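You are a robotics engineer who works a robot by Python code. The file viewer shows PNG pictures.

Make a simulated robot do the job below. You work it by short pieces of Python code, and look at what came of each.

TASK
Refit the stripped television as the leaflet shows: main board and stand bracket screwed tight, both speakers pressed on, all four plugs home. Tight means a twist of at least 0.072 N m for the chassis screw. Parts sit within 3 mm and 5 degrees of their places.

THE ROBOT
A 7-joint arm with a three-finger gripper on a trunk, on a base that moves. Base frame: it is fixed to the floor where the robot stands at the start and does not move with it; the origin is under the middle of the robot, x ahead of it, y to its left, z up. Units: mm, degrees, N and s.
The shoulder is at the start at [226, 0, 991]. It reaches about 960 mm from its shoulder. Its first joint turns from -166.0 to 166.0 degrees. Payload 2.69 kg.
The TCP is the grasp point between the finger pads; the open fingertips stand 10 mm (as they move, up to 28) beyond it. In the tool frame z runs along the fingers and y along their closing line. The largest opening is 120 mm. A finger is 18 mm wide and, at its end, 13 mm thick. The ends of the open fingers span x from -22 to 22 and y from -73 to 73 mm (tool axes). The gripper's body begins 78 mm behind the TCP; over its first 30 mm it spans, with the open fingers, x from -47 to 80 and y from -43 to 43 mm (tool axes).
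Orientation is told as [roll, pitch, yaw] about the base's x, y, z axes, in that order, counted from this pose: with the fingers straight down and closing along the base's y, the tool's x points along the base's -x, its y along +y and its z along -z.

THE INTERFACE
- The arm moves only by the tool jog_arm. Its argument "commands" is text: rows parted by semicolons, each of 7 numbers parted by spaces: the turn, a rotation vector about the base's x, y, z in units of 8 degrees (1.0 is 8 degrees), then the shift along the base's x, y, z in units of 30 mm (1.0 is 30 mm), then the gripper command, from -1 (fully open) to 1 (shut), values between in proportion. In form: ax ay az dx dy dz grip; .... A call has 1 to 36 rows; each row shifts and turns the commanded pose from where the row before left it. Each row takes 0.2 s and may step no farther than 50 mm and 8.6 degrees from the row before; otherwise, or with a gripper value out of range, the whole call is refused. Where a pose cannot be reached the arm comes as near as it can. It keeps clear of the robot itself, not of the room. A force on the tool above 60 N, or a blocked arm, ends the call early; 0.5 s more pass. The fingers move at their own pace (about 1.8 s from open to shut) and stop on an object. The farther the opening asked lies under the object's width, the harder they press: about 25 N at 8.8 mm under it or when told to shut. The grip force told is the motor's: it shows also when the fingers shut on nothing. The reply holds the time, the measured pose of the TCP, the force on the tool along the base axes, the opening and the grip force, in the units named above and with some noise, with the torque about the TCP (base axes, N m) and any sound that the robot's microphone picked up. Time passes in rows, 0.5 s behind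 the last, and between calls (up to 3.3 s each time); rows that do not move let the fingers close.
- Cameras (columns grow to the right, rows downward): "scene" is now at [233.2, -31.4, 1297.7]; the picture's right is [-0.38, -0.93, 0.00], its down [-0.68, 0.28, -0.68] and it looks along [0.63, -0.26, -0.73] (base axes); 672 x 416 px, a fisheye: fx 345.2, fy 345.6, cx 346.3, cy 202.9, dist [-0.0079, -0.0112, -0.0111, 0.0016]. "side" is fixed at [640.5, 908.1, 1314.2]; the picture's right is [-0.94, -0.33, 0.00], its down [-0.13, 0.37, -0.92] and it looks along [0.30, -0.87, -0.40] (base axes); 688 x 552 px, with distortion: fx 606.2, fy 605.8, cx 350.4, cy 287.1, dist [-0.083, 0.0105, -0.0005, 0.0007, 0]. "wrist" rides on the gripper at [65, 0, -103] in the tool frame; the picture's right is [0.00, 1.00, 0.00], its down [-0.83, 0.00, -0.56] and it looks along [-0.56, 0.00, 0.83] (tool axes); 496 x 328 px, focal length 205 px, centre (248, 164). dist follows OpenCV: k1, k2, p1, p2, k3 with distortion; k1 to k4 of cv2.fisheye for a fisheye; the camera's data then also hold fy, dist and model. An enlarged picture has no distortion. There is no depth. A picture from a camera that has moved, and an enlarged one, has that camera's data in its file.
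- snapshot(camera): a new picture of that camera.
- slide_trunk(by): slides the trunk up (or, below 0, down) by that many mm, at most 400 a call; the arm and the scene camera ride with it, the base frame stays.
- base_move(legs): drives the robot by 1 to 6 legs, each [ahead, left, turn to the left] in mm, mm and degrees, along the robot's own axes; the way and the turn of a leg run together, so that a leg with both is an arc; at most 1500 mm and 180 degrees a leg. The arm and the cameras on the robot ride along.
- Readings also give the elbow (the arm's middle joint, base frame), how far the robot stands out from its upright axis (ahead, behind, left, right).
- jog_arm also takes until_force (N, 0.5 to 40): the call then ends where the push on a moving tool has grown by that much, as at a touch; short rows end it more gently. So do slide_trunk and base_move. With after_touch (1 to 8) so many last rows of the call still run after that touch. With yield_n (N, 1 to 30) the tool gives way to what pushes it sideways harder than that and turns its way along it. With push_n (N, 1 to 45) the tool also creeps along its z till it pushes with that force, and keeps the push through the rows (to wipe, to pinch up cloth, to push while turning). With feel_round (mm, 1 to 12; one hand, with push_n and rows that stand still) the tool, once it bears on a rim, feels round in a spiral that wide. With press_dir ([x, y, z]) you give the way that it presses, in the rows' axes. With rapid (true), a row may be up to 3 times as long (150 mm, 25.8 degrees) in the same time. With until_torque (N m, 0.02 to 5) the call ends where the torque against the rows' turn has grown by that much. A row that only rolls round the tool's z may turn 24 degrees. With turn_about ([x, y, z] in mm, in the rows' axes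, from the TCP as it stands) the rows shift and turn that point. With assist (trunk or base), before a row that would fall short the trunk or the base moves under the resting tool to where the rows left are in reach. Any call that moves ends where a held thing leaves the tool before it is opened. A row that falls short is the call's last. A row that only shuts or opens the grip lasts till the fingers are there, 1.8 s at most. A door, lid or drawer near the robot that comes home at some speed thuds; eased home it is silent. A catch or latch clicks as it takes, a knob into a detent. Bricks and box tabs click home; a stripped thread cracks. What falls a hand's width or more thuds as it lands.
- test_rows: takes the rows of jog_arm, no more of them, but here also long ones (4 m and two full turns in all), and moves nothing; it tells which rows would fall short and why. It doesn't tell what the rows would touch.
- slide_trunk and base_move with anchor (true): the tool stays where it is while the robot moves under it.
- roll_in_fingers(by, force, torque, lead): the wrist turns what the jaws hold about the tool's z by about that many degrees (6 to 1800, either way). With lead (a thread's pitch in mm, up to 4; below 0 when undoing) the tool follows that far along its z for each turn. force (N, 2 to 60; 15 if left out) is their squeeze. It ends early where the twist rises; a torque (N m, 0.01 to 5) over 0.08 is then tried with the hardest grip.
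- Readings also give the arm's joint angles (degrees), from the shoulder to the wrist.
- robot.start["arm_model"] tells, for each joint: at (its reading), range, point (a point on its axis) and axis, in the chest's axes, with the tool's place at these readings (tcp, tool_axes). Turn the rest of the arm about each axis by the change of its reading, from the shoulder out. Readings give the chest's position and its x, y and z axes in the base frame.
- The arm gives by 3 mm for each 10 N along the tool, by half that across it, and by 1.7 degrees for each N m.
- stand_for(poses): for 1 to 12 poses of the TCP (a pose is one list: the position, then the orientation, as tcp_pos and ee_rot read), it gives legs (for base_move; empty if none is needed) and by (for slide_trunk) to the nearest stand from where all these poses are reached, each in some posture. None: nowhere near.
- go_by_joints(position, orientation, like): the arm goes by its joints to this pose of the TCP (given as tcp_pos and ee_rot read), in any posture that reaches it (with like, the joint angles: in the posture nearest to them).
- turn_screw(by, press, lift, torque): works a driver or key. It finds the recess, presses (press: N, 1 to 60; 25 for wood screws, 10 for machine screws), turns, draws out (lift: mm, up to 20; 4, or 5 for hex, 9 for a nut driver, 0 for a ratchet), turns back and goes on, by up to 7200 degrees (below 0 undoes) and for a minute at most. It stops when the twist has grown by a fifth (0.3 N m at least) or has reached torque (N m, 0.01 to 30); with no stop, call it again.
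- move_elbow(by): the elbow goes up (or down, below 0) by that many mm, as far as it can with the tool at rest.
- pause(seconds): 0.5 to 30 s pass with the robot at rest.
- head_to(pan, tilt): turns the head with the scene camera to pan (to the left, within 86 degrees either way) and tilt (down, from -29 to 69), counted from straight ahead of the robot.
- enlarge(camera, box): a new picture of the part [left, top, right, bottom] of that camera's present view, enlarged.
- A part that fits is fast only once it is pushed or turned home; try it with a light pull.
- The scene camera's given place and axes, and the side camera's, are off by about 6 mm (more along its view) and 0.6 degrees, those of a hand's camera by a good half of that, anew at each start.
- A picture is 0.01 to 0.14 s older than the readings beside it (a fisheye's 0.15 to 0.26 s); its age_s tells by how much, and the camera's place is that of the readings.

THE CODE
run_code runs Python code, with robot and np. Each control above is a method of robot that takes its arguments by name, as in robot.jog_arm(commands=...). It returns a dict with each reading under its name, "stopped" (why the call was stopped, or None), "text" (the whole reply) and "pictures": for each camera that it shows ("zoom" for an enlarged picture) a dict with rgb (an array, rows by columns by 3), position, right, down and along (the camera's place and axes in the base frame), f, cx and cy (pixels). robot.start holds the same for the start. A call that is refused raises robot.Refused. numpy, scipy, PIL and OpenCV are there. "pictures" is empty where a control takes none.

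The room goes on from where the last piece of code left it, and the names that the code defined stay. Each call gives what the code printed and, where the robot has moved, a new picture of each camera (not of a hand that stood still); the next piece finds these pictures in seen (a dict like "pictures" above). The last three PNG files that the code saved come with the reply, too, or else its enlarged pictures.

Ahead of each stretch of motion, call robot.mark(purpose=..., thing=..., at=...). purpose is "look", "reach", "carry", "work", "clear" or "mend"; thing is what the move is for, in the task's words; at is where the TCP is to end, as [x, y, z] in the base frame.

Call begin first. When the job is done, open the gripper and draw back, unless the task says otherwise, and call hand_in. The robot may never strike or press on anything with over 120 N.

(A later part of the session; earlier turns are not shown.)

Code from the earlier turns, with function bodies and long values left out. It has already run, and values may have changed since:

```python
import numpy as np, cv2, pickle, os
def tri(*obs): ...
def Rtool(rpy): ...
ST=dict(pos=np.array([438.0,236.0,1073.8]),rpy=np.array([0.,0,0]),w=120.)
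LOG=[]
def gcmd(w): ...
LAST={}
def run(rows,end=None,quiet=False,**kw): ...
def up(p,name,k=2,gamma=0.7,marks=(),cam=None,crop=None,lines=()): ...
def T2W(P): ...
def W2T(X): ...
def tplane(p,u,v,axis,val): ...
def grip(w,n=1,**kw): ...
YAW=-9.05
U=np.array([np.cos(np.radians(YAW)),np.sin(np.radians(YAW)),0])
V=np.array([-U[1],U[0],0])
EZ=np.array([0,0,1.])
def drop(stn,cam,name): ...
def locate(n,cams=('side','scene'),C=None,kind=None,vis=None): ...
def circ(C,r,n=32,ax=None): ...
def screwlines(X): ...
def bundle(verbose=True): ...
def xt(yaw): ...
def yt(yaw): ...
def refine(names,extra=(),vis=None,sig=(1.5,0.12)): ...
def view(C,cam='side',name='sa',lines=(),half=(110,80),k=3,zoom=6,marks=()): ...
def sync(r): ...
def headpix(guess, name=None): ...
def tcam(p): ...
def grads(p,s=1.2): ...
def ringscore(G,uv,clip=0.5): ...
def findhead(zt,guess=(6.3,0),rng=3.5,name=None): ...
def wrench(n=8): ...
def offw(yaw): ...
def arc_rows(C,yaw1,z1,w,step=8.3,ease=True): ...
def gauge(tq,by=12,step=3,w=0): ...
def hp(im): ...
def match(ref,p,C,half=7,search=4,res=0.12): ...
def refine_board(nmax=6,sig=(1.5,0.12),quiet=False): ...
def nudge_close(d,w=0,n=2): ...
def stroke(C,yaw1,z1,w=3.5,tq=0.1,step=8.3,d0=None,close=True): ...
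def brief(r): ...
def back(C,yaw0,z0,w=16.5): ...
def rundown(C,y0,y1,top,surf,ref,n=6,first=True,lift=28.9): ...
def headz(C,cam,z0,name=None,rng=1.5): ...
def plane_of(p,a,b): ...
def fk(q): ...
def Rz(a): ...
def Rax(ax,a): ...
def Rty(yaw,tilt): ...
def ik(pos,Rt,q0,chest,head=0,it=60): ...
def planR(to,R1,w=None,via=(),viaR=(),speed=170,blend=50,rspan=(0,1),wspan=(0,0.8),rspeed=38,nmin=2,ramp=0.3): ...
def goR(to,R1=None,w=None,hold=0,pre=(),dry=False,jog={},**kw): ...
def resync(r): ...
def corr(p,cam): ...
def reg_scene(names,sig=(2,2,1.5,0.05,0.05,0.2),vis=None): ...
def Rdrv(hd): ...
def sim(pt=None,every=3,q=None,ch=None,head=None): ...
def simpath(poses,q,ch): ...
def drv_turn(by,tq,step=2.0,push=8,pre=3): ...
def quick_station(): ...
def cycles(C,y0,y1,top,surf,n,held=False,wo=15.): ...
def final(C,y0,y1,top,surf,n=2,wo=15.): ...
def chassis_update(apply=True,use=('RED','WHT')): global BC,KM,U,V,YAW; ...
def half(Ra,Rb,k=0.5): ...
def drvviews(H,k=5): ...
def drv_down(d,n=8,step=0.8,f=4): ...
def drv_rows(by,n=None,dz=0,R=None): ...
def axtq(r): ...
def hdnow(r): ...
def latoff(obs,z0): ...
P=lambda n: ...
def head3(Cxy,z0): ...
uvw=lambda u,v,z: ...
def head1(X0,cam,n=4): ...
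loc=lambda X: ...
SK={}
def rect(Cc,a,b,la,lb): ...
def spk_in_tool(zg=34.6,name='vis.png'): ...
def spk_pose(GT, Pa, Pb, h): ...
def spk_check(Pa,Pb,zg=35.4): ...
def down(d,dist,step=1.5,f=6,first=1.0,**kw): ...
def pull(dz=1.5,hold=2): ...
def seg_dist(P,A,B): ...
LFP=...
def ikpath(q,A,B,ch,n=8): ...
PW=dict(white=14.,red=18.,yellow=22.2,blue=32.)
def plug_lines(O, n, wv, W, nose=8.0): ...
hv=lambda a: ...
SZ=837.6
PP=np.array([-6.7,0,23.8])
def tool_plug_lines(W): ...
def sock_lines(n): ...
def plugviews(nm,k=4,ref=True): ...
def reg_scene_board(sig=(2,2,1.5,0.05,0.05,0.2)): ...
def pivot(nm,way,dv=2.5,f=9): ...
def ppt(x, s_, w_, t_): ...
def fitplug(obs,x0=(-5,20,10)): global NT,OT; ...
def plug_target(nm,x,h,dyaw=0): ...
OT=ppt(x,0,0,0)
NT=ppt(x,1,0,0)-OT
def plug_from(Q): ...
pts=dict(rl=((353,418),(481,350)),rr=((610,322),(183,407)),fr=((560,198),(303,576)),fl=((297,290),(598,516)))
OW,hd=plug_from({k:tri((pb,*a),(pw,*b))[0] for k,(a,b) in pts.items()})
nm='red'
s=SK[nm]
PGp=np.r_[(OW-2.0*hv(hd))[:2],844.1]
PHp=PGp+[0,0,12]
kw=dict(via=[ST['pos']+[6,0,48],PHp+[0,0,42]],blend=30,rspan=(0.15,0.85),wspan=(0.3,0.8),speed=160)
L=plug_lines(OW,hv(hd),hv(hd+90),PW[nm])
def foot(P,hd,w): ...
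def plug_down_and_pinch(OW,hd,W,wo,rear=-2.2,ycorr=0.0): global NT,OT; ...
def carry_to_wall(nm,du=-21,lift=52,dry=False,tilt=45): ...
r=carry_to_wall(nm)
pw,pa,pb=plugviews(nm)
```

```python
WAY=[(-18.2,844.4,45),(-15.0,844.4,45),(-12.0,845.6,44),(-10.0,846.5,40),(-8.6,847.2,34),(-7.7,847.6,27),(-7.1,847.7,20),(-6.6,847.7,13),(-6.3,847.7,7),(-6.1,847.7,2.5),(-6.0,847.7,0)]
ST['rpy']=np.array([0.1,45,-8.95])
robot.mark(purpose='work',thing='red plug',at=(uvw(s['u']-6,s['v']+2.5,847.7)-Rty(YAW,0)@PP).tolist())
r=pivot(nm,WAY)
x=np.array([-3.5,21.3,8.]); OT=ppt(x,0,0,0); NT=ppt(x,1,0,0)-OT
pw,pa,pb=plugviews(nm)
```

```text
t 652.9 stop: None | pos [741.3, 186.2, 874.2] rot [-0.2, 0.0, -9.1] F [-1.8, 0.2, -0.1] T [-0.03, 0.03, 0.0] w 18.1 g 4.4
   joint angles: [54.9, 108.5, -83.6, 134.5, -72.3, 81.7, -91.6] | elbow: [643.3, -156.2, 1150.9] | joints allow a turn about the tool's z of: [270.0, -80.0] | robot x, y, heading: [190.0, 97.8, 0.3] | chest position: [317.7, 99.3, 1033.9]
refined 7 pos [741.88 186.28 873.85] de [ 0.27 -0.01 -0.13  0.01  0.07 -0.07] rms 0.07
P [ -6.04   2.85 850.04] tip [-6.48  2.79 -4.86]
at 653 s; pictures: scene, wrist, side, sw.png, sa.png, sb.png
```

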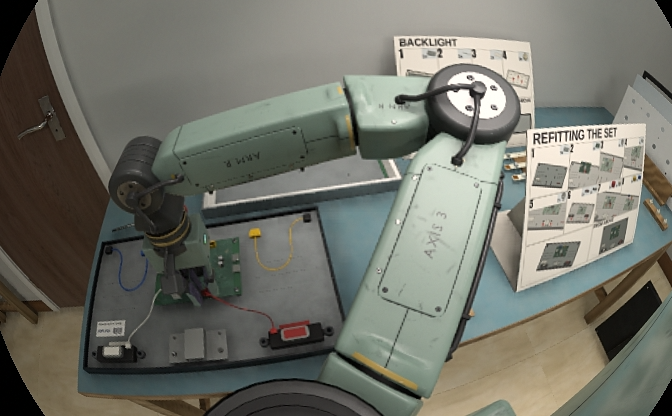

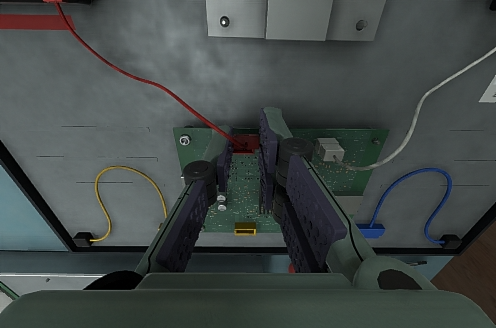

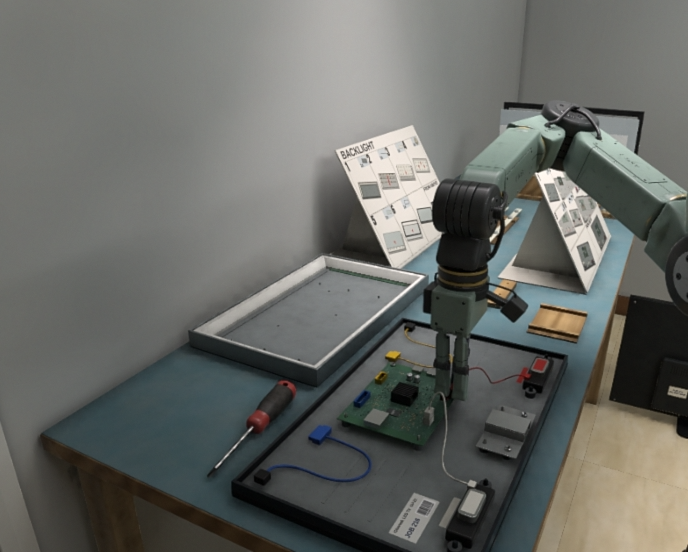

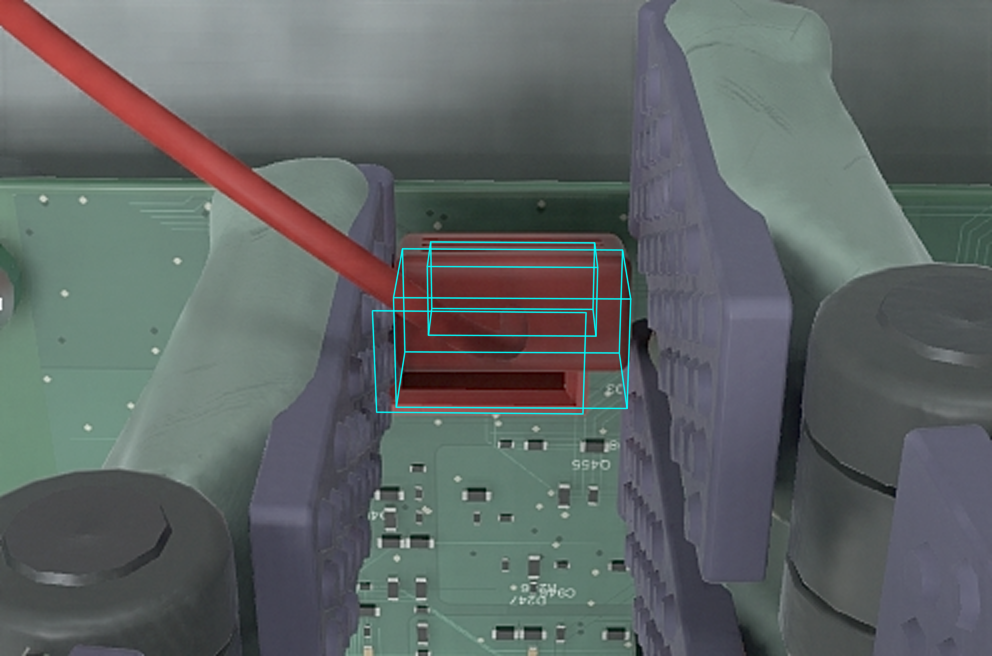

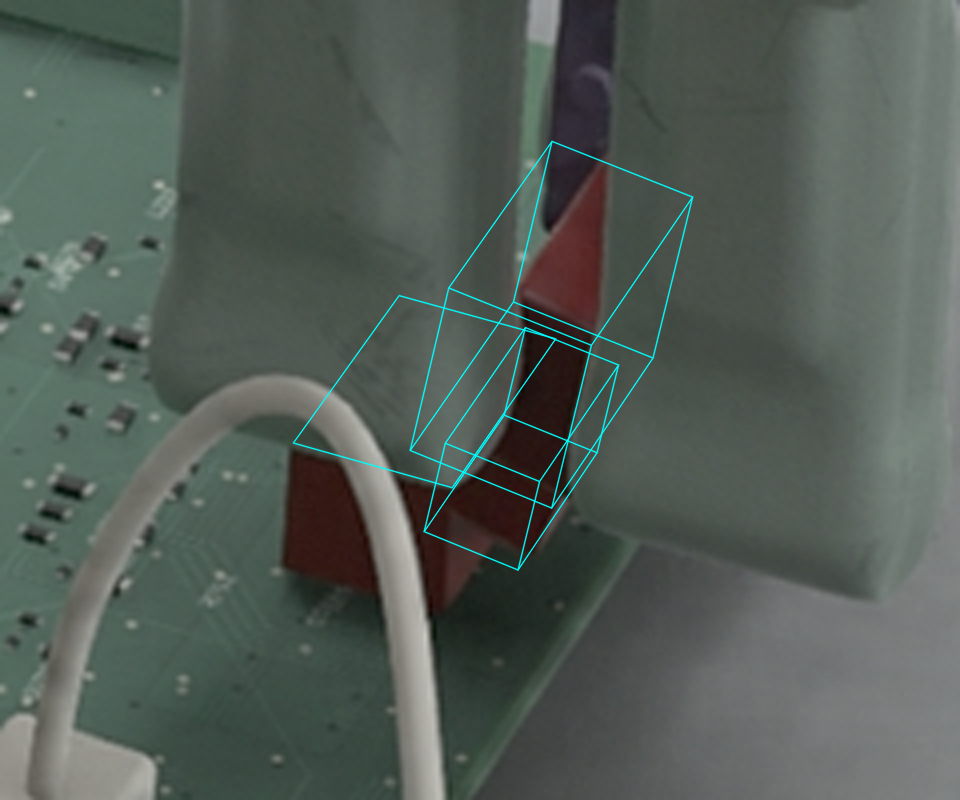

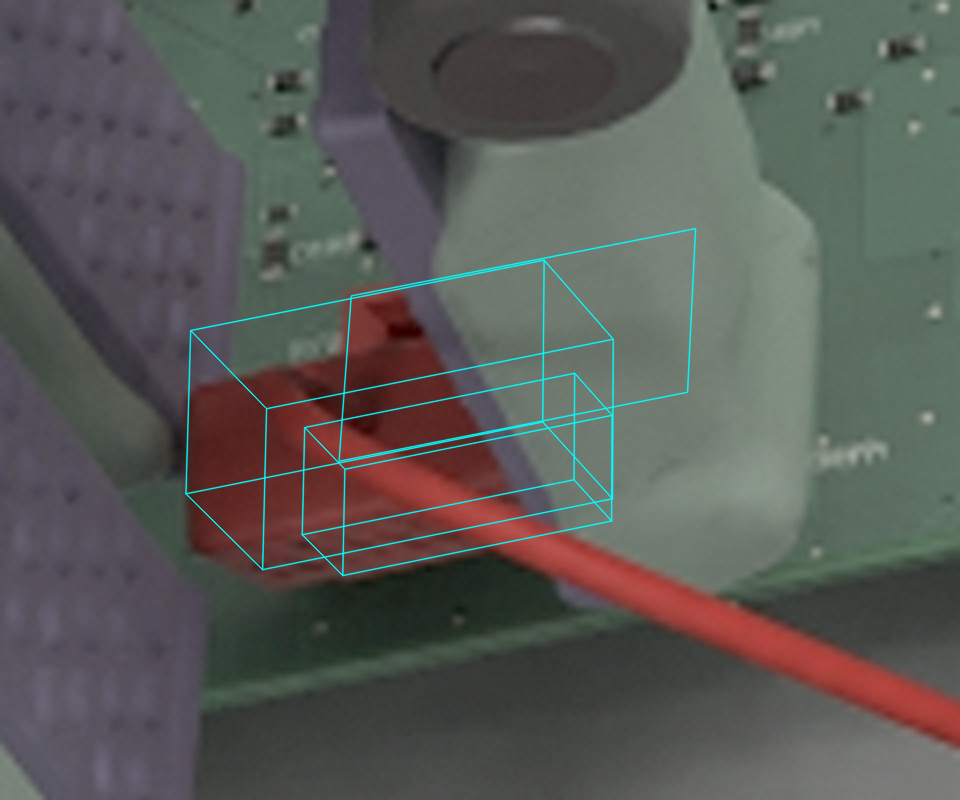

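```python
x=fitplug([(pw,(0.1,0,-4.5),(None,371)),(pw,(0.15,0,4.35),(None,257)),(pw,(11.6,0,4.5),(None,233)),(pa,(0.1,8.9,-4.4),(521,291)),(pb,(0.1,8.8,-4.4),(193,385)),(pb,(0.1,8.9,4.4),(190,546)),(pb,(11.8,8.8,4.4),(273,590)),(pa,(18.6,7,3),(536,560))])
pw,pa,pb=plugviews(nm,ref=False)
print([ppt(x,s_,0,t_).round(1) for s_,t_ in [(0,-4.5),(0,4.5),(8,-4.5),(8,4.5)]])
```

```text
fit [ 0.11 20.86 16.72] res [ 0.13  0.02 -0.06 -0.55 -0.07 -0.6   0.04 -0.29  0.46 -0.67  0.22 -0.33  0.3 ] body centre [-1.62  0.   26.61]
P [ -6.04   2.85 850.04] tip [-7.12  2.8  -3.77]
[array([-4.2,  0. , 19.6]), array([ 4.4,  0. , 22.2]), array([-6.5,  0. , 27.2]), array([ 2.1,  0. , 29.8])]
at 653 s; pictures: sw.png, sa.png, sb.png
```

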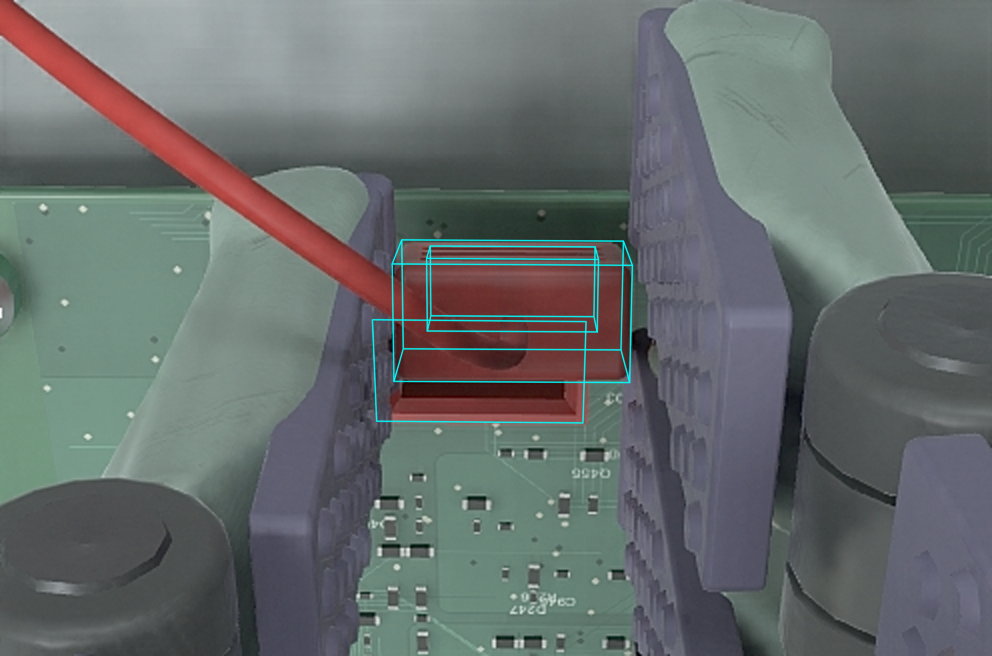

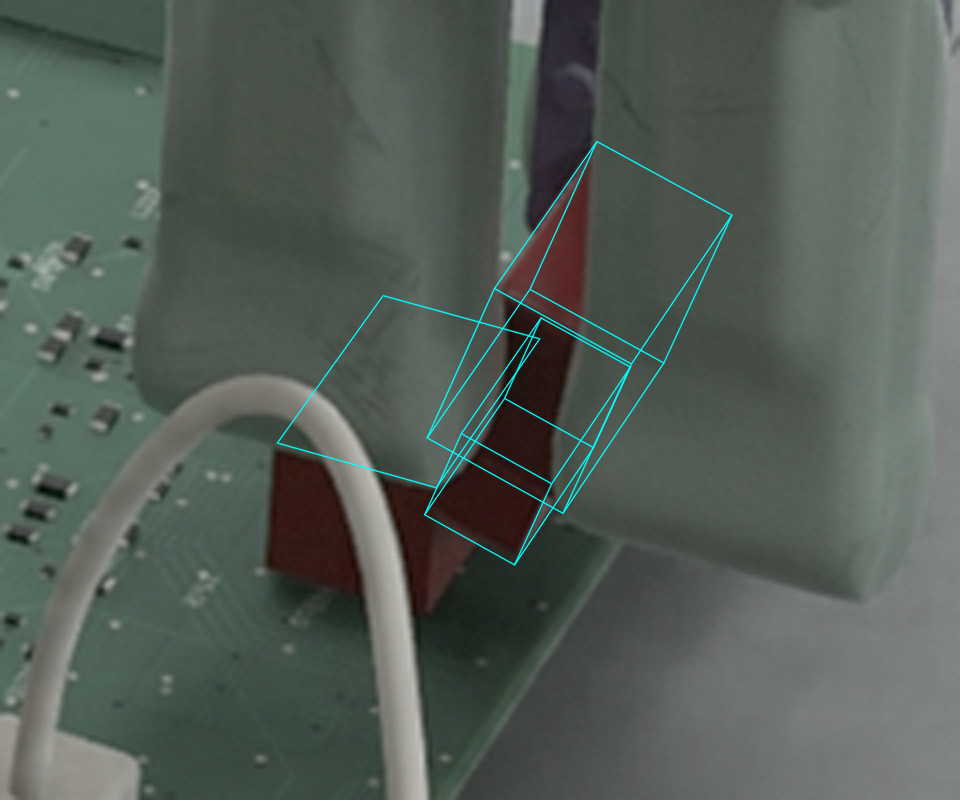

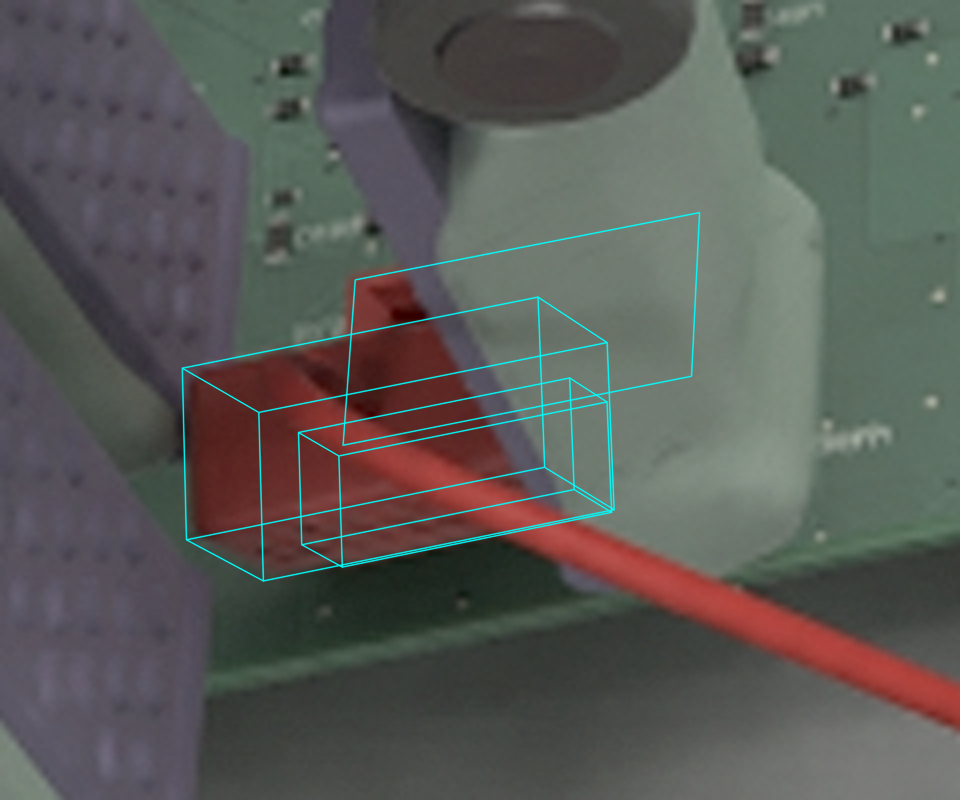

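```python
x=np.array([0.1,20.6,16.0])
def over_socket(nm,x,w=None,h=2.5,bias=-0.8):
    global OT,NT
    PT2,R2=plug_target(nm,x,h); PT2=PT2+bias*U
    robot.mark(purpose='carry',thing=nm+' plug',at=PT2.tolist())
    ST['pos']=T2W([0,0,0]); ST['rpy']=np.array(LOG[-1]['ee_rot'],float)
    if w is not None: ST['w']=w
    up_=SZ+5.5-T2W(ppt(x,19.5,0,0))[2]
    r=goR(PT2,R2,None,hold=1,via=[ST['pos']+[0,0,up_]-0.8*U],blend=4,rspan=(0.45,1),speed=36)
    OT=ppt(x,0,0,0); NT=ppt(x,1,0,0)-OT; return r
r=over_socket(nm,x)
pw,pa,pb=plugviews(nm)
```

```text
t 654.4 stop: None | pos [760.1, 180.0, 878.7] rot [0.3, 16.1, -8.9] F [-0.5, -0.2, -0.8] T [-0.03, -0.01, -0.01] w 18.1 g 4.2
   joint angles: [52.1, 103.6, -86.4, 120.8, -60.5, 89.3, -103.0] | elbow: [659.7, -155.0, 1119.3] | joints allow a turn about the tool's z of: [280.0, -80.0] | robot x, y, heading: [190.0, 97.8, 0.3] | chest position: [317.7, 99.4, 1033.9]
refined 6 pos [759.86 180.02 878.65] de [ 0.62  0.46  0.21  0.    0.1  -0.16] rms 0.07
P [  5.81  -0.25 853.92] tip [ 0.09 -0.15  1.3 ]
at 654 s; pictures: scene, wrist, side, sw.png, sa.png, sb.png
```

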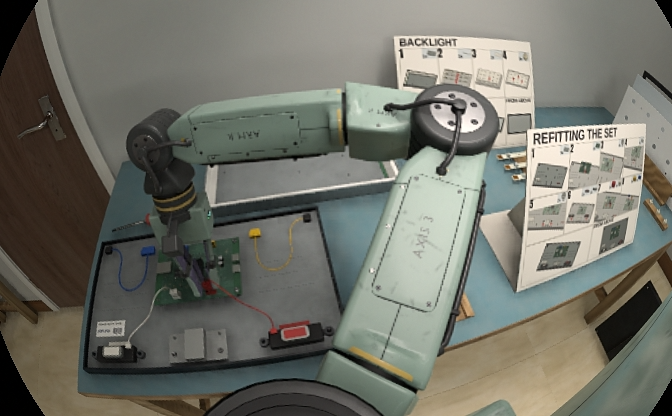

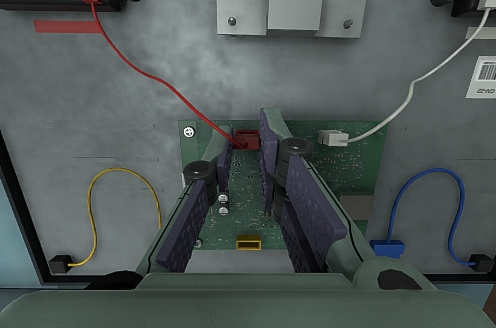

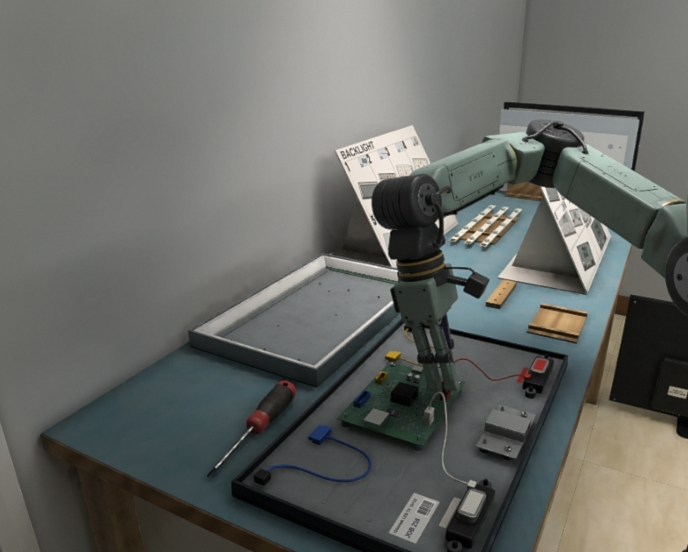

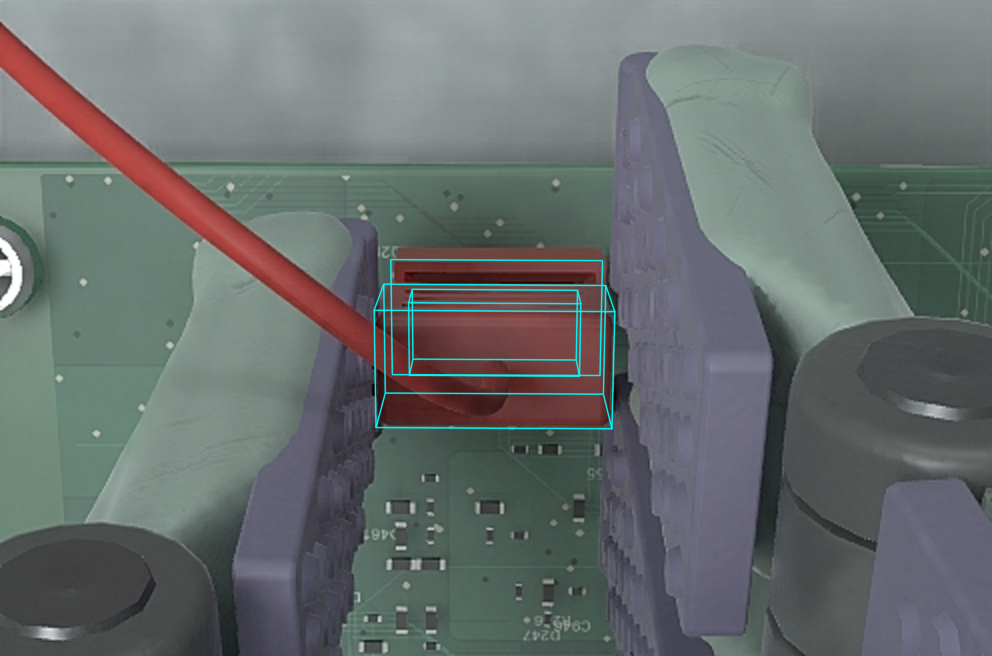

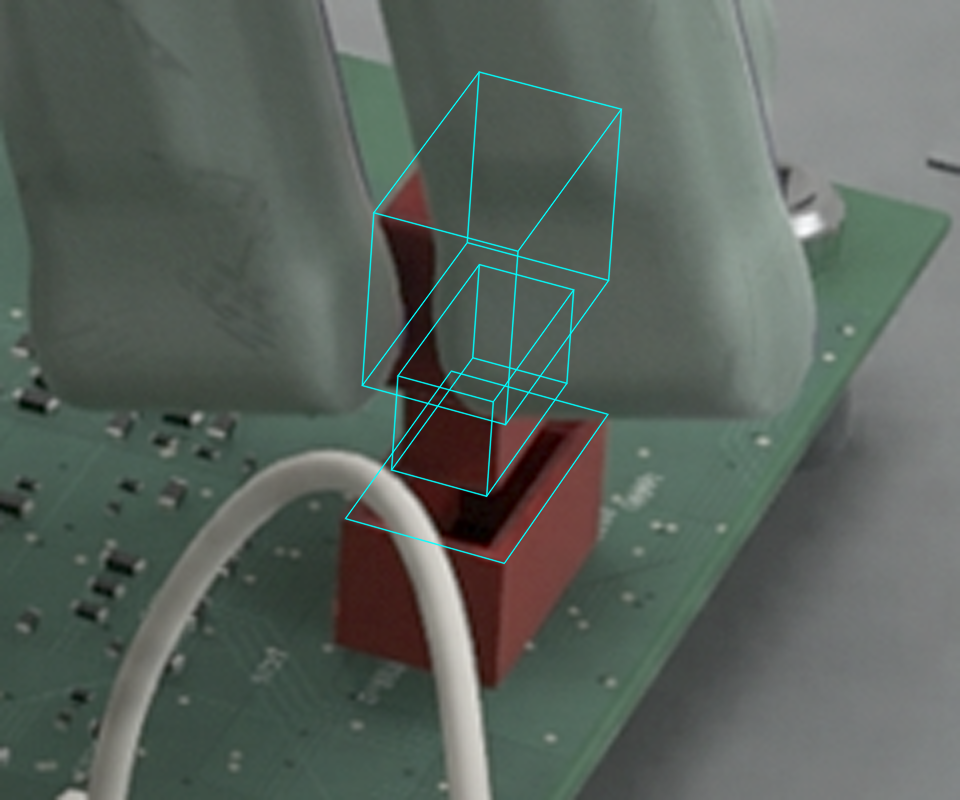

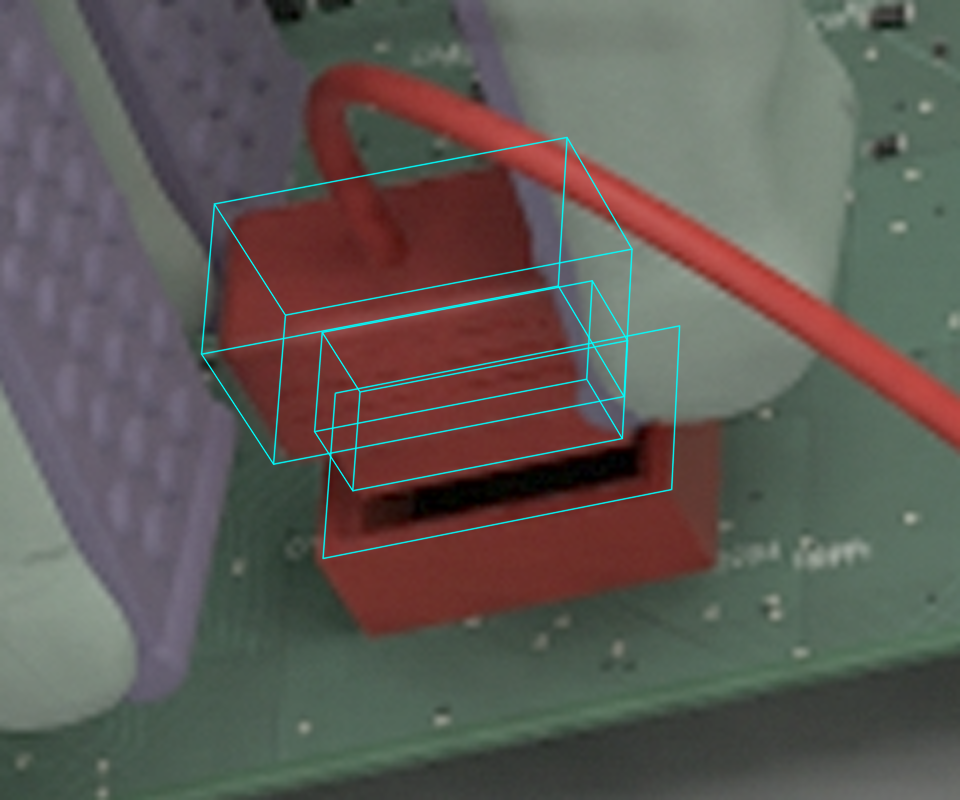

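```python
def insert(nm,d,w_in,w_firm,d1=5.5,d2=8.5,f=10):
    robot.mark(purpose='work',thing=nm+' plug',at=(ST['pos']-[0,0,9.5]).tolist())
    rows=[np.r_[0,0,0,np.array([d[0],d[1],-0.5])/30,gcmd(w_in)]]+[np.r_[0,0,0,0,0,-(d1-0.5)/4/30,gcmd(w_in)]]*4+[np.r_[0,0,0,0,0,-d2/7/30,gcmd(w_firm)]]*7
    return run(rows,dict(pos=ST['pos']+sum(x_[3:6] for x_ in rows)*30,w=w_firm),until_force=f)
r=insert(nm,0.1*U+0.65*V,15.7,12.4,d1=6.5,d2=7.5)
pw,pa,pb=plugviews(nm)
```

```text
t 656.9 stop: stopped in row 10: the force on the tool changed by as much as was asked; the commanded pose now lies on the row's line, as far along as the tool got | pos [759.5, 180.3, 869.5] rot [0.2, 16.0, -9.0] F [0.1, -0.5, -3.9] T [-0.02, -0.05, -0.01] w 18.1 g 13.5
   joint angles: [51.9, 103.1, -87.4, 121.0, -61.7, 88.7, -102.7] | elbow: [664.5, -153.0, 1115.2] | joints allow a turn about the tool's z of: [280.0, -80.0] | robot x, y, heading: [189.9, 97.8, 0.3] | chest position: [317.9, 99.4, 1033.7] | heard: snap | stopped in row 10: the force on the tool changed by as much as was asked; the commanded pose now lies on the row's line, as far along as the tool got
refined 6 pos [760.73 180.5  869.83] de [ 1.31  0.41  0.36 -0.02  0.03 -0.12] rms 0.06
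P [  6.67   0.28 845.11] tip [ 1.    0.33 -7.53]
at 657 s; pictures: scene, wrist, side, sw.png, sa.png, sb.png
```

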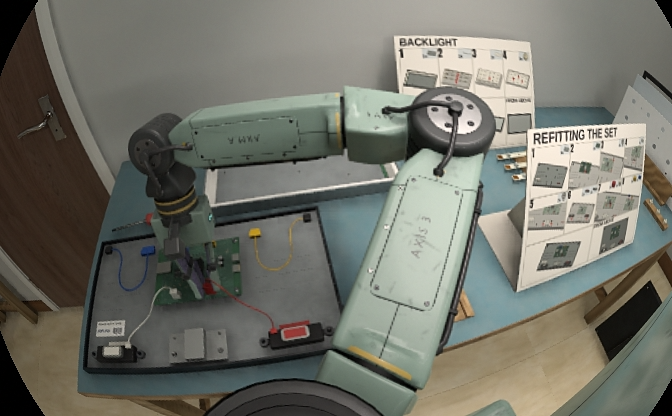

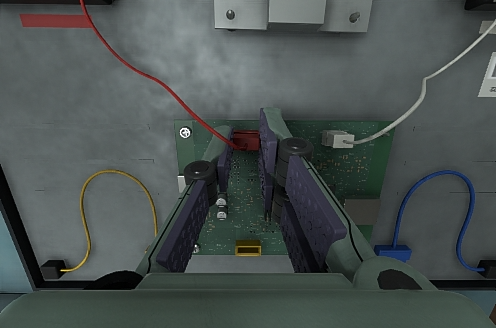

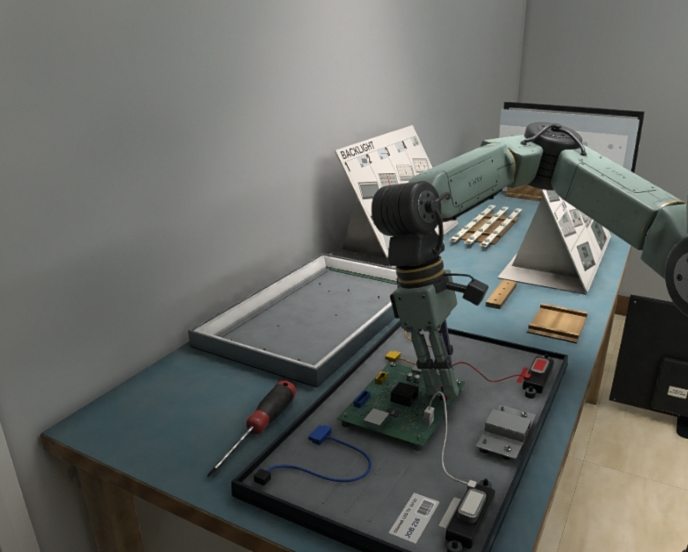

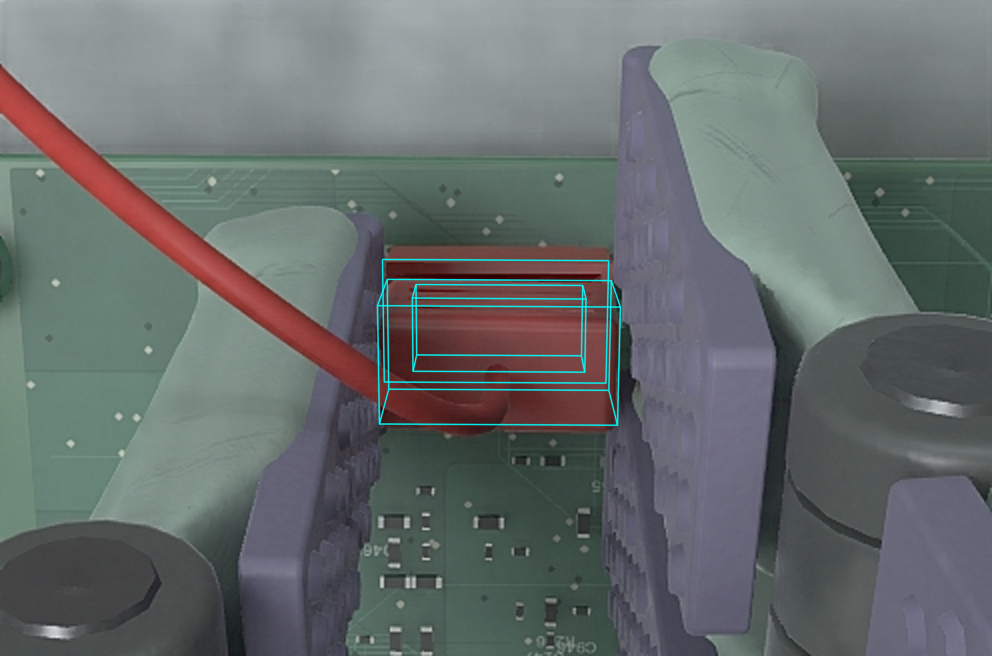

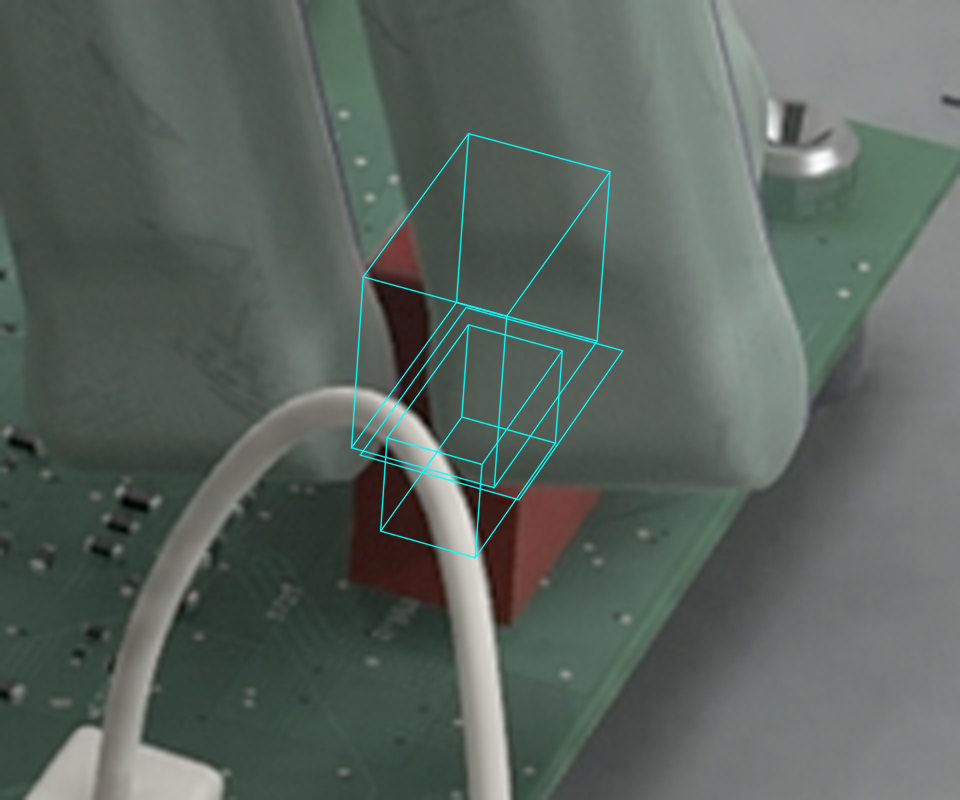

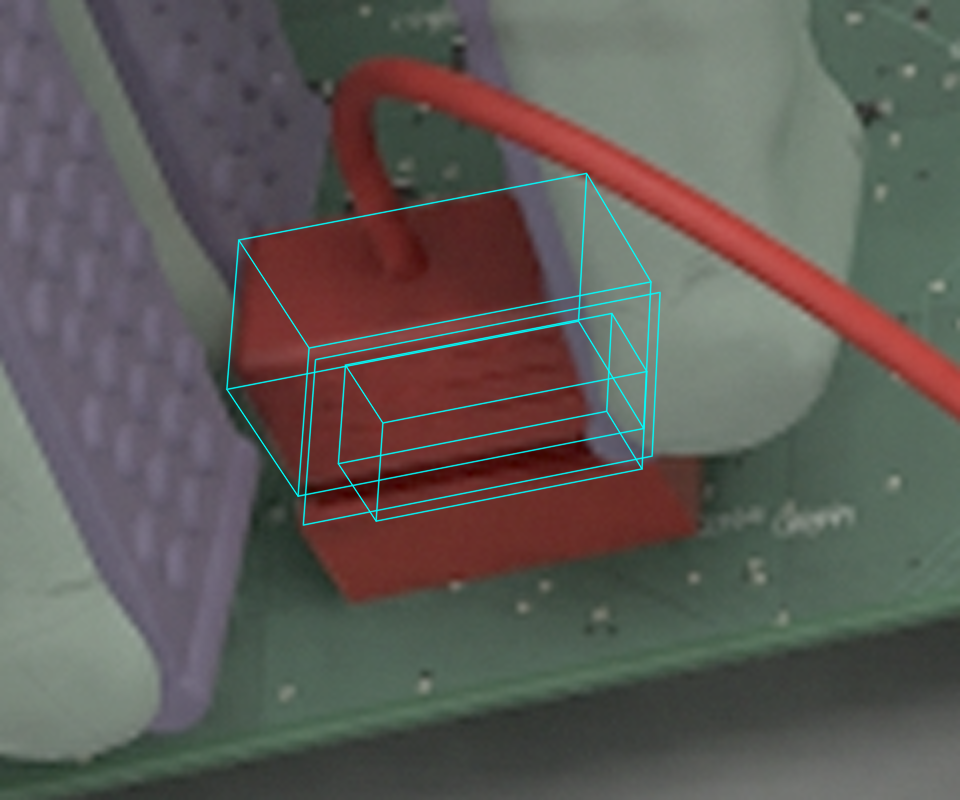

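```python
x2=fitplug([(pw,(0.1,0,-4.5),(None,432)),(pw,(0.15,0,4.35),(None,318)),(pw,(11.6,0,4.5),(None,278)),(pa,(0.1,8.9,-4.4),(367,263)),(pb,(0.1,8.6,-4.4),(None,238)),(pb,(0.1,8.6,4.4),(None,378)),(pb,(11.8,8.6,4.4),(None,490))])
print('rear',loc(T2W(ppt(x2,0,0,0)))-[s['u'],s['v'],SZ],'tip',loc(T2W(ppt(x2,19.5,0,0)))-[s['u'],s['v'],SZ])
M=uvw(s['u'],s['v'],840)
view(M,'scene','sb',half=(70,60),k=6,zoom=6); view(uvw(SK['white']['u'],SK['white']['v'],840),'scene','sa',half=(70,60),k=6,zoom=6);
```

```text
fit [ 0.26 19.63 13.17] res [-0.3  -0.42 -0.03 -0.16  0.22 -0.33 -0.22 -0.1 ] body centre [-1.11  0.   25.47]
rear [ 1.14  0.25 13.44] tip [ 0.15  0.32 -6.04]
at 657 s; pictures: sb.png, sa.png
```

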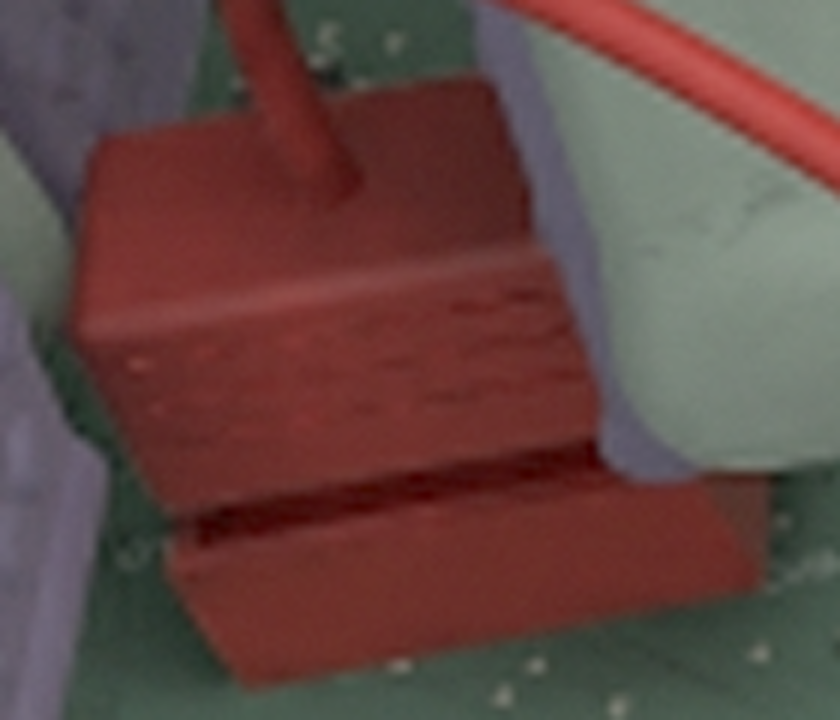

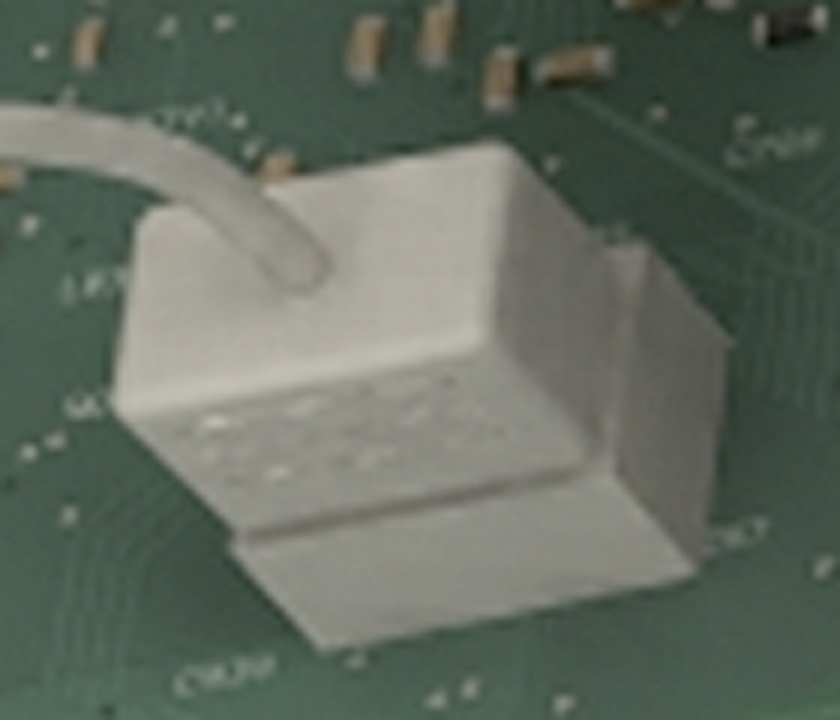

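```python
d=-0.8*U-0.2*V
r=down(d[:2],5.5,step=0.8,f=12,first=0.7)
quick_station(); refine_board(); print(loc(T2W(ppt(x2,0,0,0)))-[s['u'],s['v'],SZ])
view(M,'scene','sb',half=(70,60),k=6,zoom=6);
```

```text
t 658.7 stop: None | pos [758.2, 180.8, 869.5] rot [0.1, 15.7, -9.1] F [3.9, -3.2, 7.4] T [-0.17, -0.08, 0.05] w 18.1 g 13.4
   joint angles: [51.7, 103.1, -87.5, 121.2, -62.1, 88.6, -102.4] | elbow: [662.4, -153.7, 1116.3] | joints allow a turn about the tool's z of: [280.0, -80.0] | robot x, y, heading: [190.0, 97.8, 0.2] | chest position: [317.5, 99.1, 1034.0]
refined 6 pos [760.43 180.85 868.98] de [ 1.99 -0.06  0.11 -0.01  0.06 -0.13] rms 0.06
[ 0.88  0.53 12.55]
at 659 s; pictures: scene, wrist, side, sb.png
```

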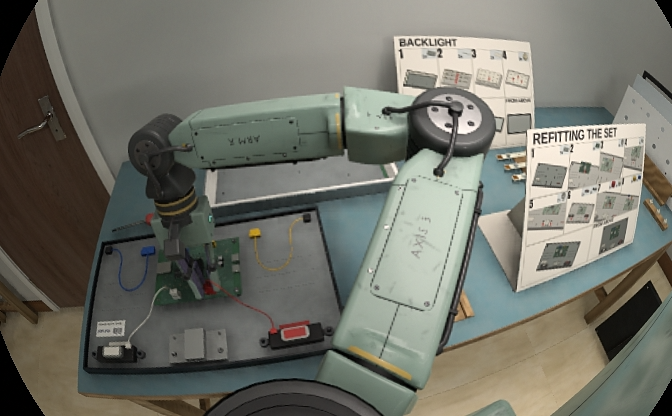

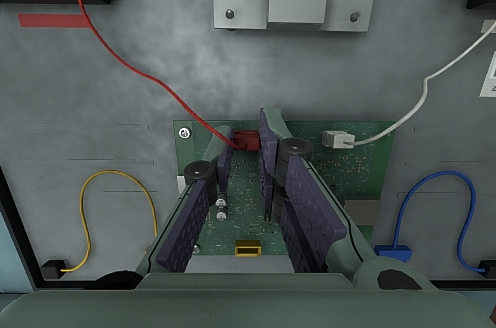

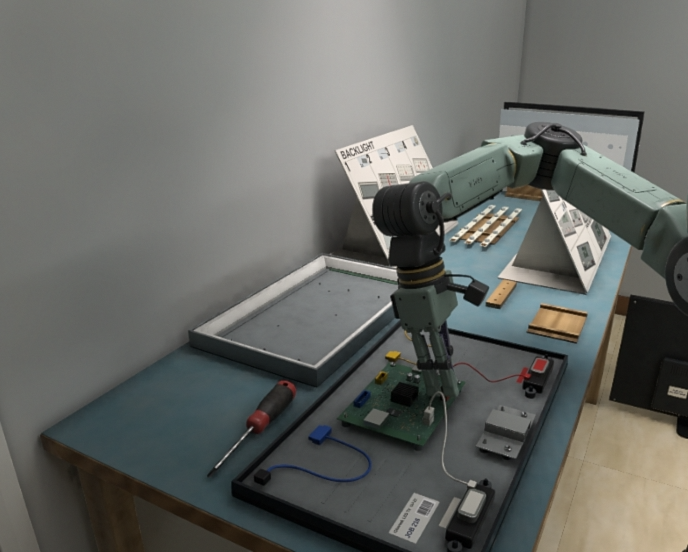

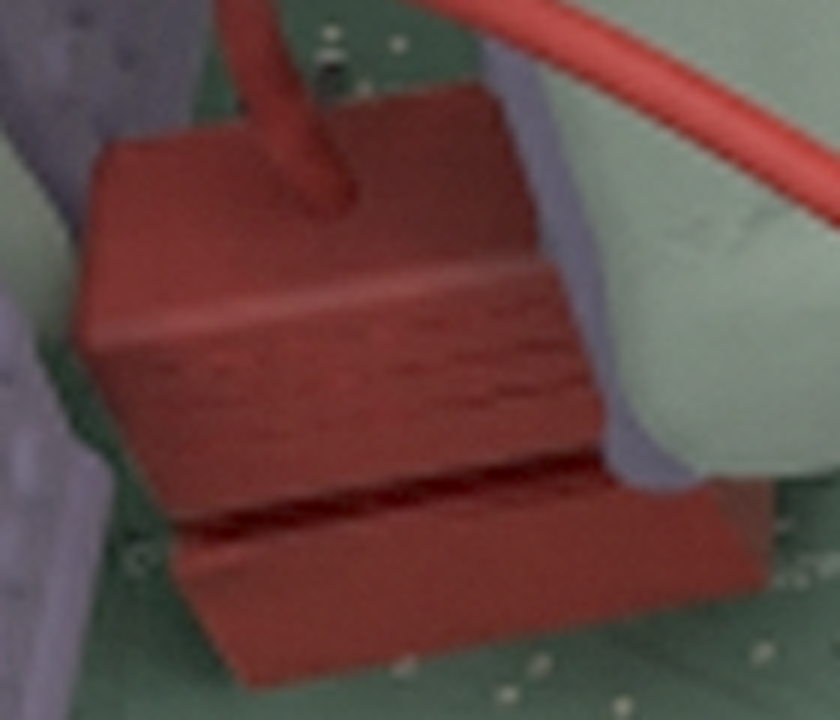

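```python
robot.mark(purpose='clear',thing='red plug',at=(T2W([0,0,0])+[6,0,48]).tolist())
r=run([np.r_[0,0,0,np.array([0.5,-0.4,2.4])/30,gcmd(12.4)],np.r_[np.zeros(6),gcmd(28)]],dict(w=28))
x=x2.copy(); OT=ppt(x,0,0,0); NT=ppt(x,1,0,0)-OT
quick_station(); refine_board(); reg_scene_board()
def home_lines(n,dz=0.0): return plug_lines(uvw(SK[n]['u'],SK[n]['v'],SZ+12+dz),-EZ,V,PW[n])[:6]+sock_lines(n)
pw=view(M+[0,0,3],'wrist','sw',half=(150,120),k=3,zoom=6,lines=home_lines('red'))
pb=view(M,'scene','sb',half=(70,60),k=6,zoom=6,lines=home_lines('red'))
view(uvw(SK['white']['u'],SK['white']['v'],840),'scene','sa',half=(70,60),k=6,zoom=6,lines=home_lines('white'));
```

```text
t 659.3 stop: None | pos [757.9, 180.5, 868.6] rot [0.0, 16.2, -8.9] F [-0.1, -1.0, -0.4] T [0.02, 0.01, -0.03] w 28.4 g 0.1
   joint angles: [51.7, 103.0, -87.5, 121.1, -61.7, 88.8, -102.6] | elbow: [662.1, -154.3, 1114.8] | joints allow a turn about the tool's z of: [280.0, -80.0] | robot x, y, heading: [189.9, 97.9, 0.3] | chest position: [317.7, 99.5, 1033.8]
refined 6 pos [759.36 181.65 868.97] de [ 1.6   0.32  0.31  0.01  0.07 -0.19] rms 0.06
scene reg 6 [ 0.13  0.23  0.1  -0.    0.    0.01]
at 659 s; pictures: scene, wrist, side, sw.png, sb.png, sa.png
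```

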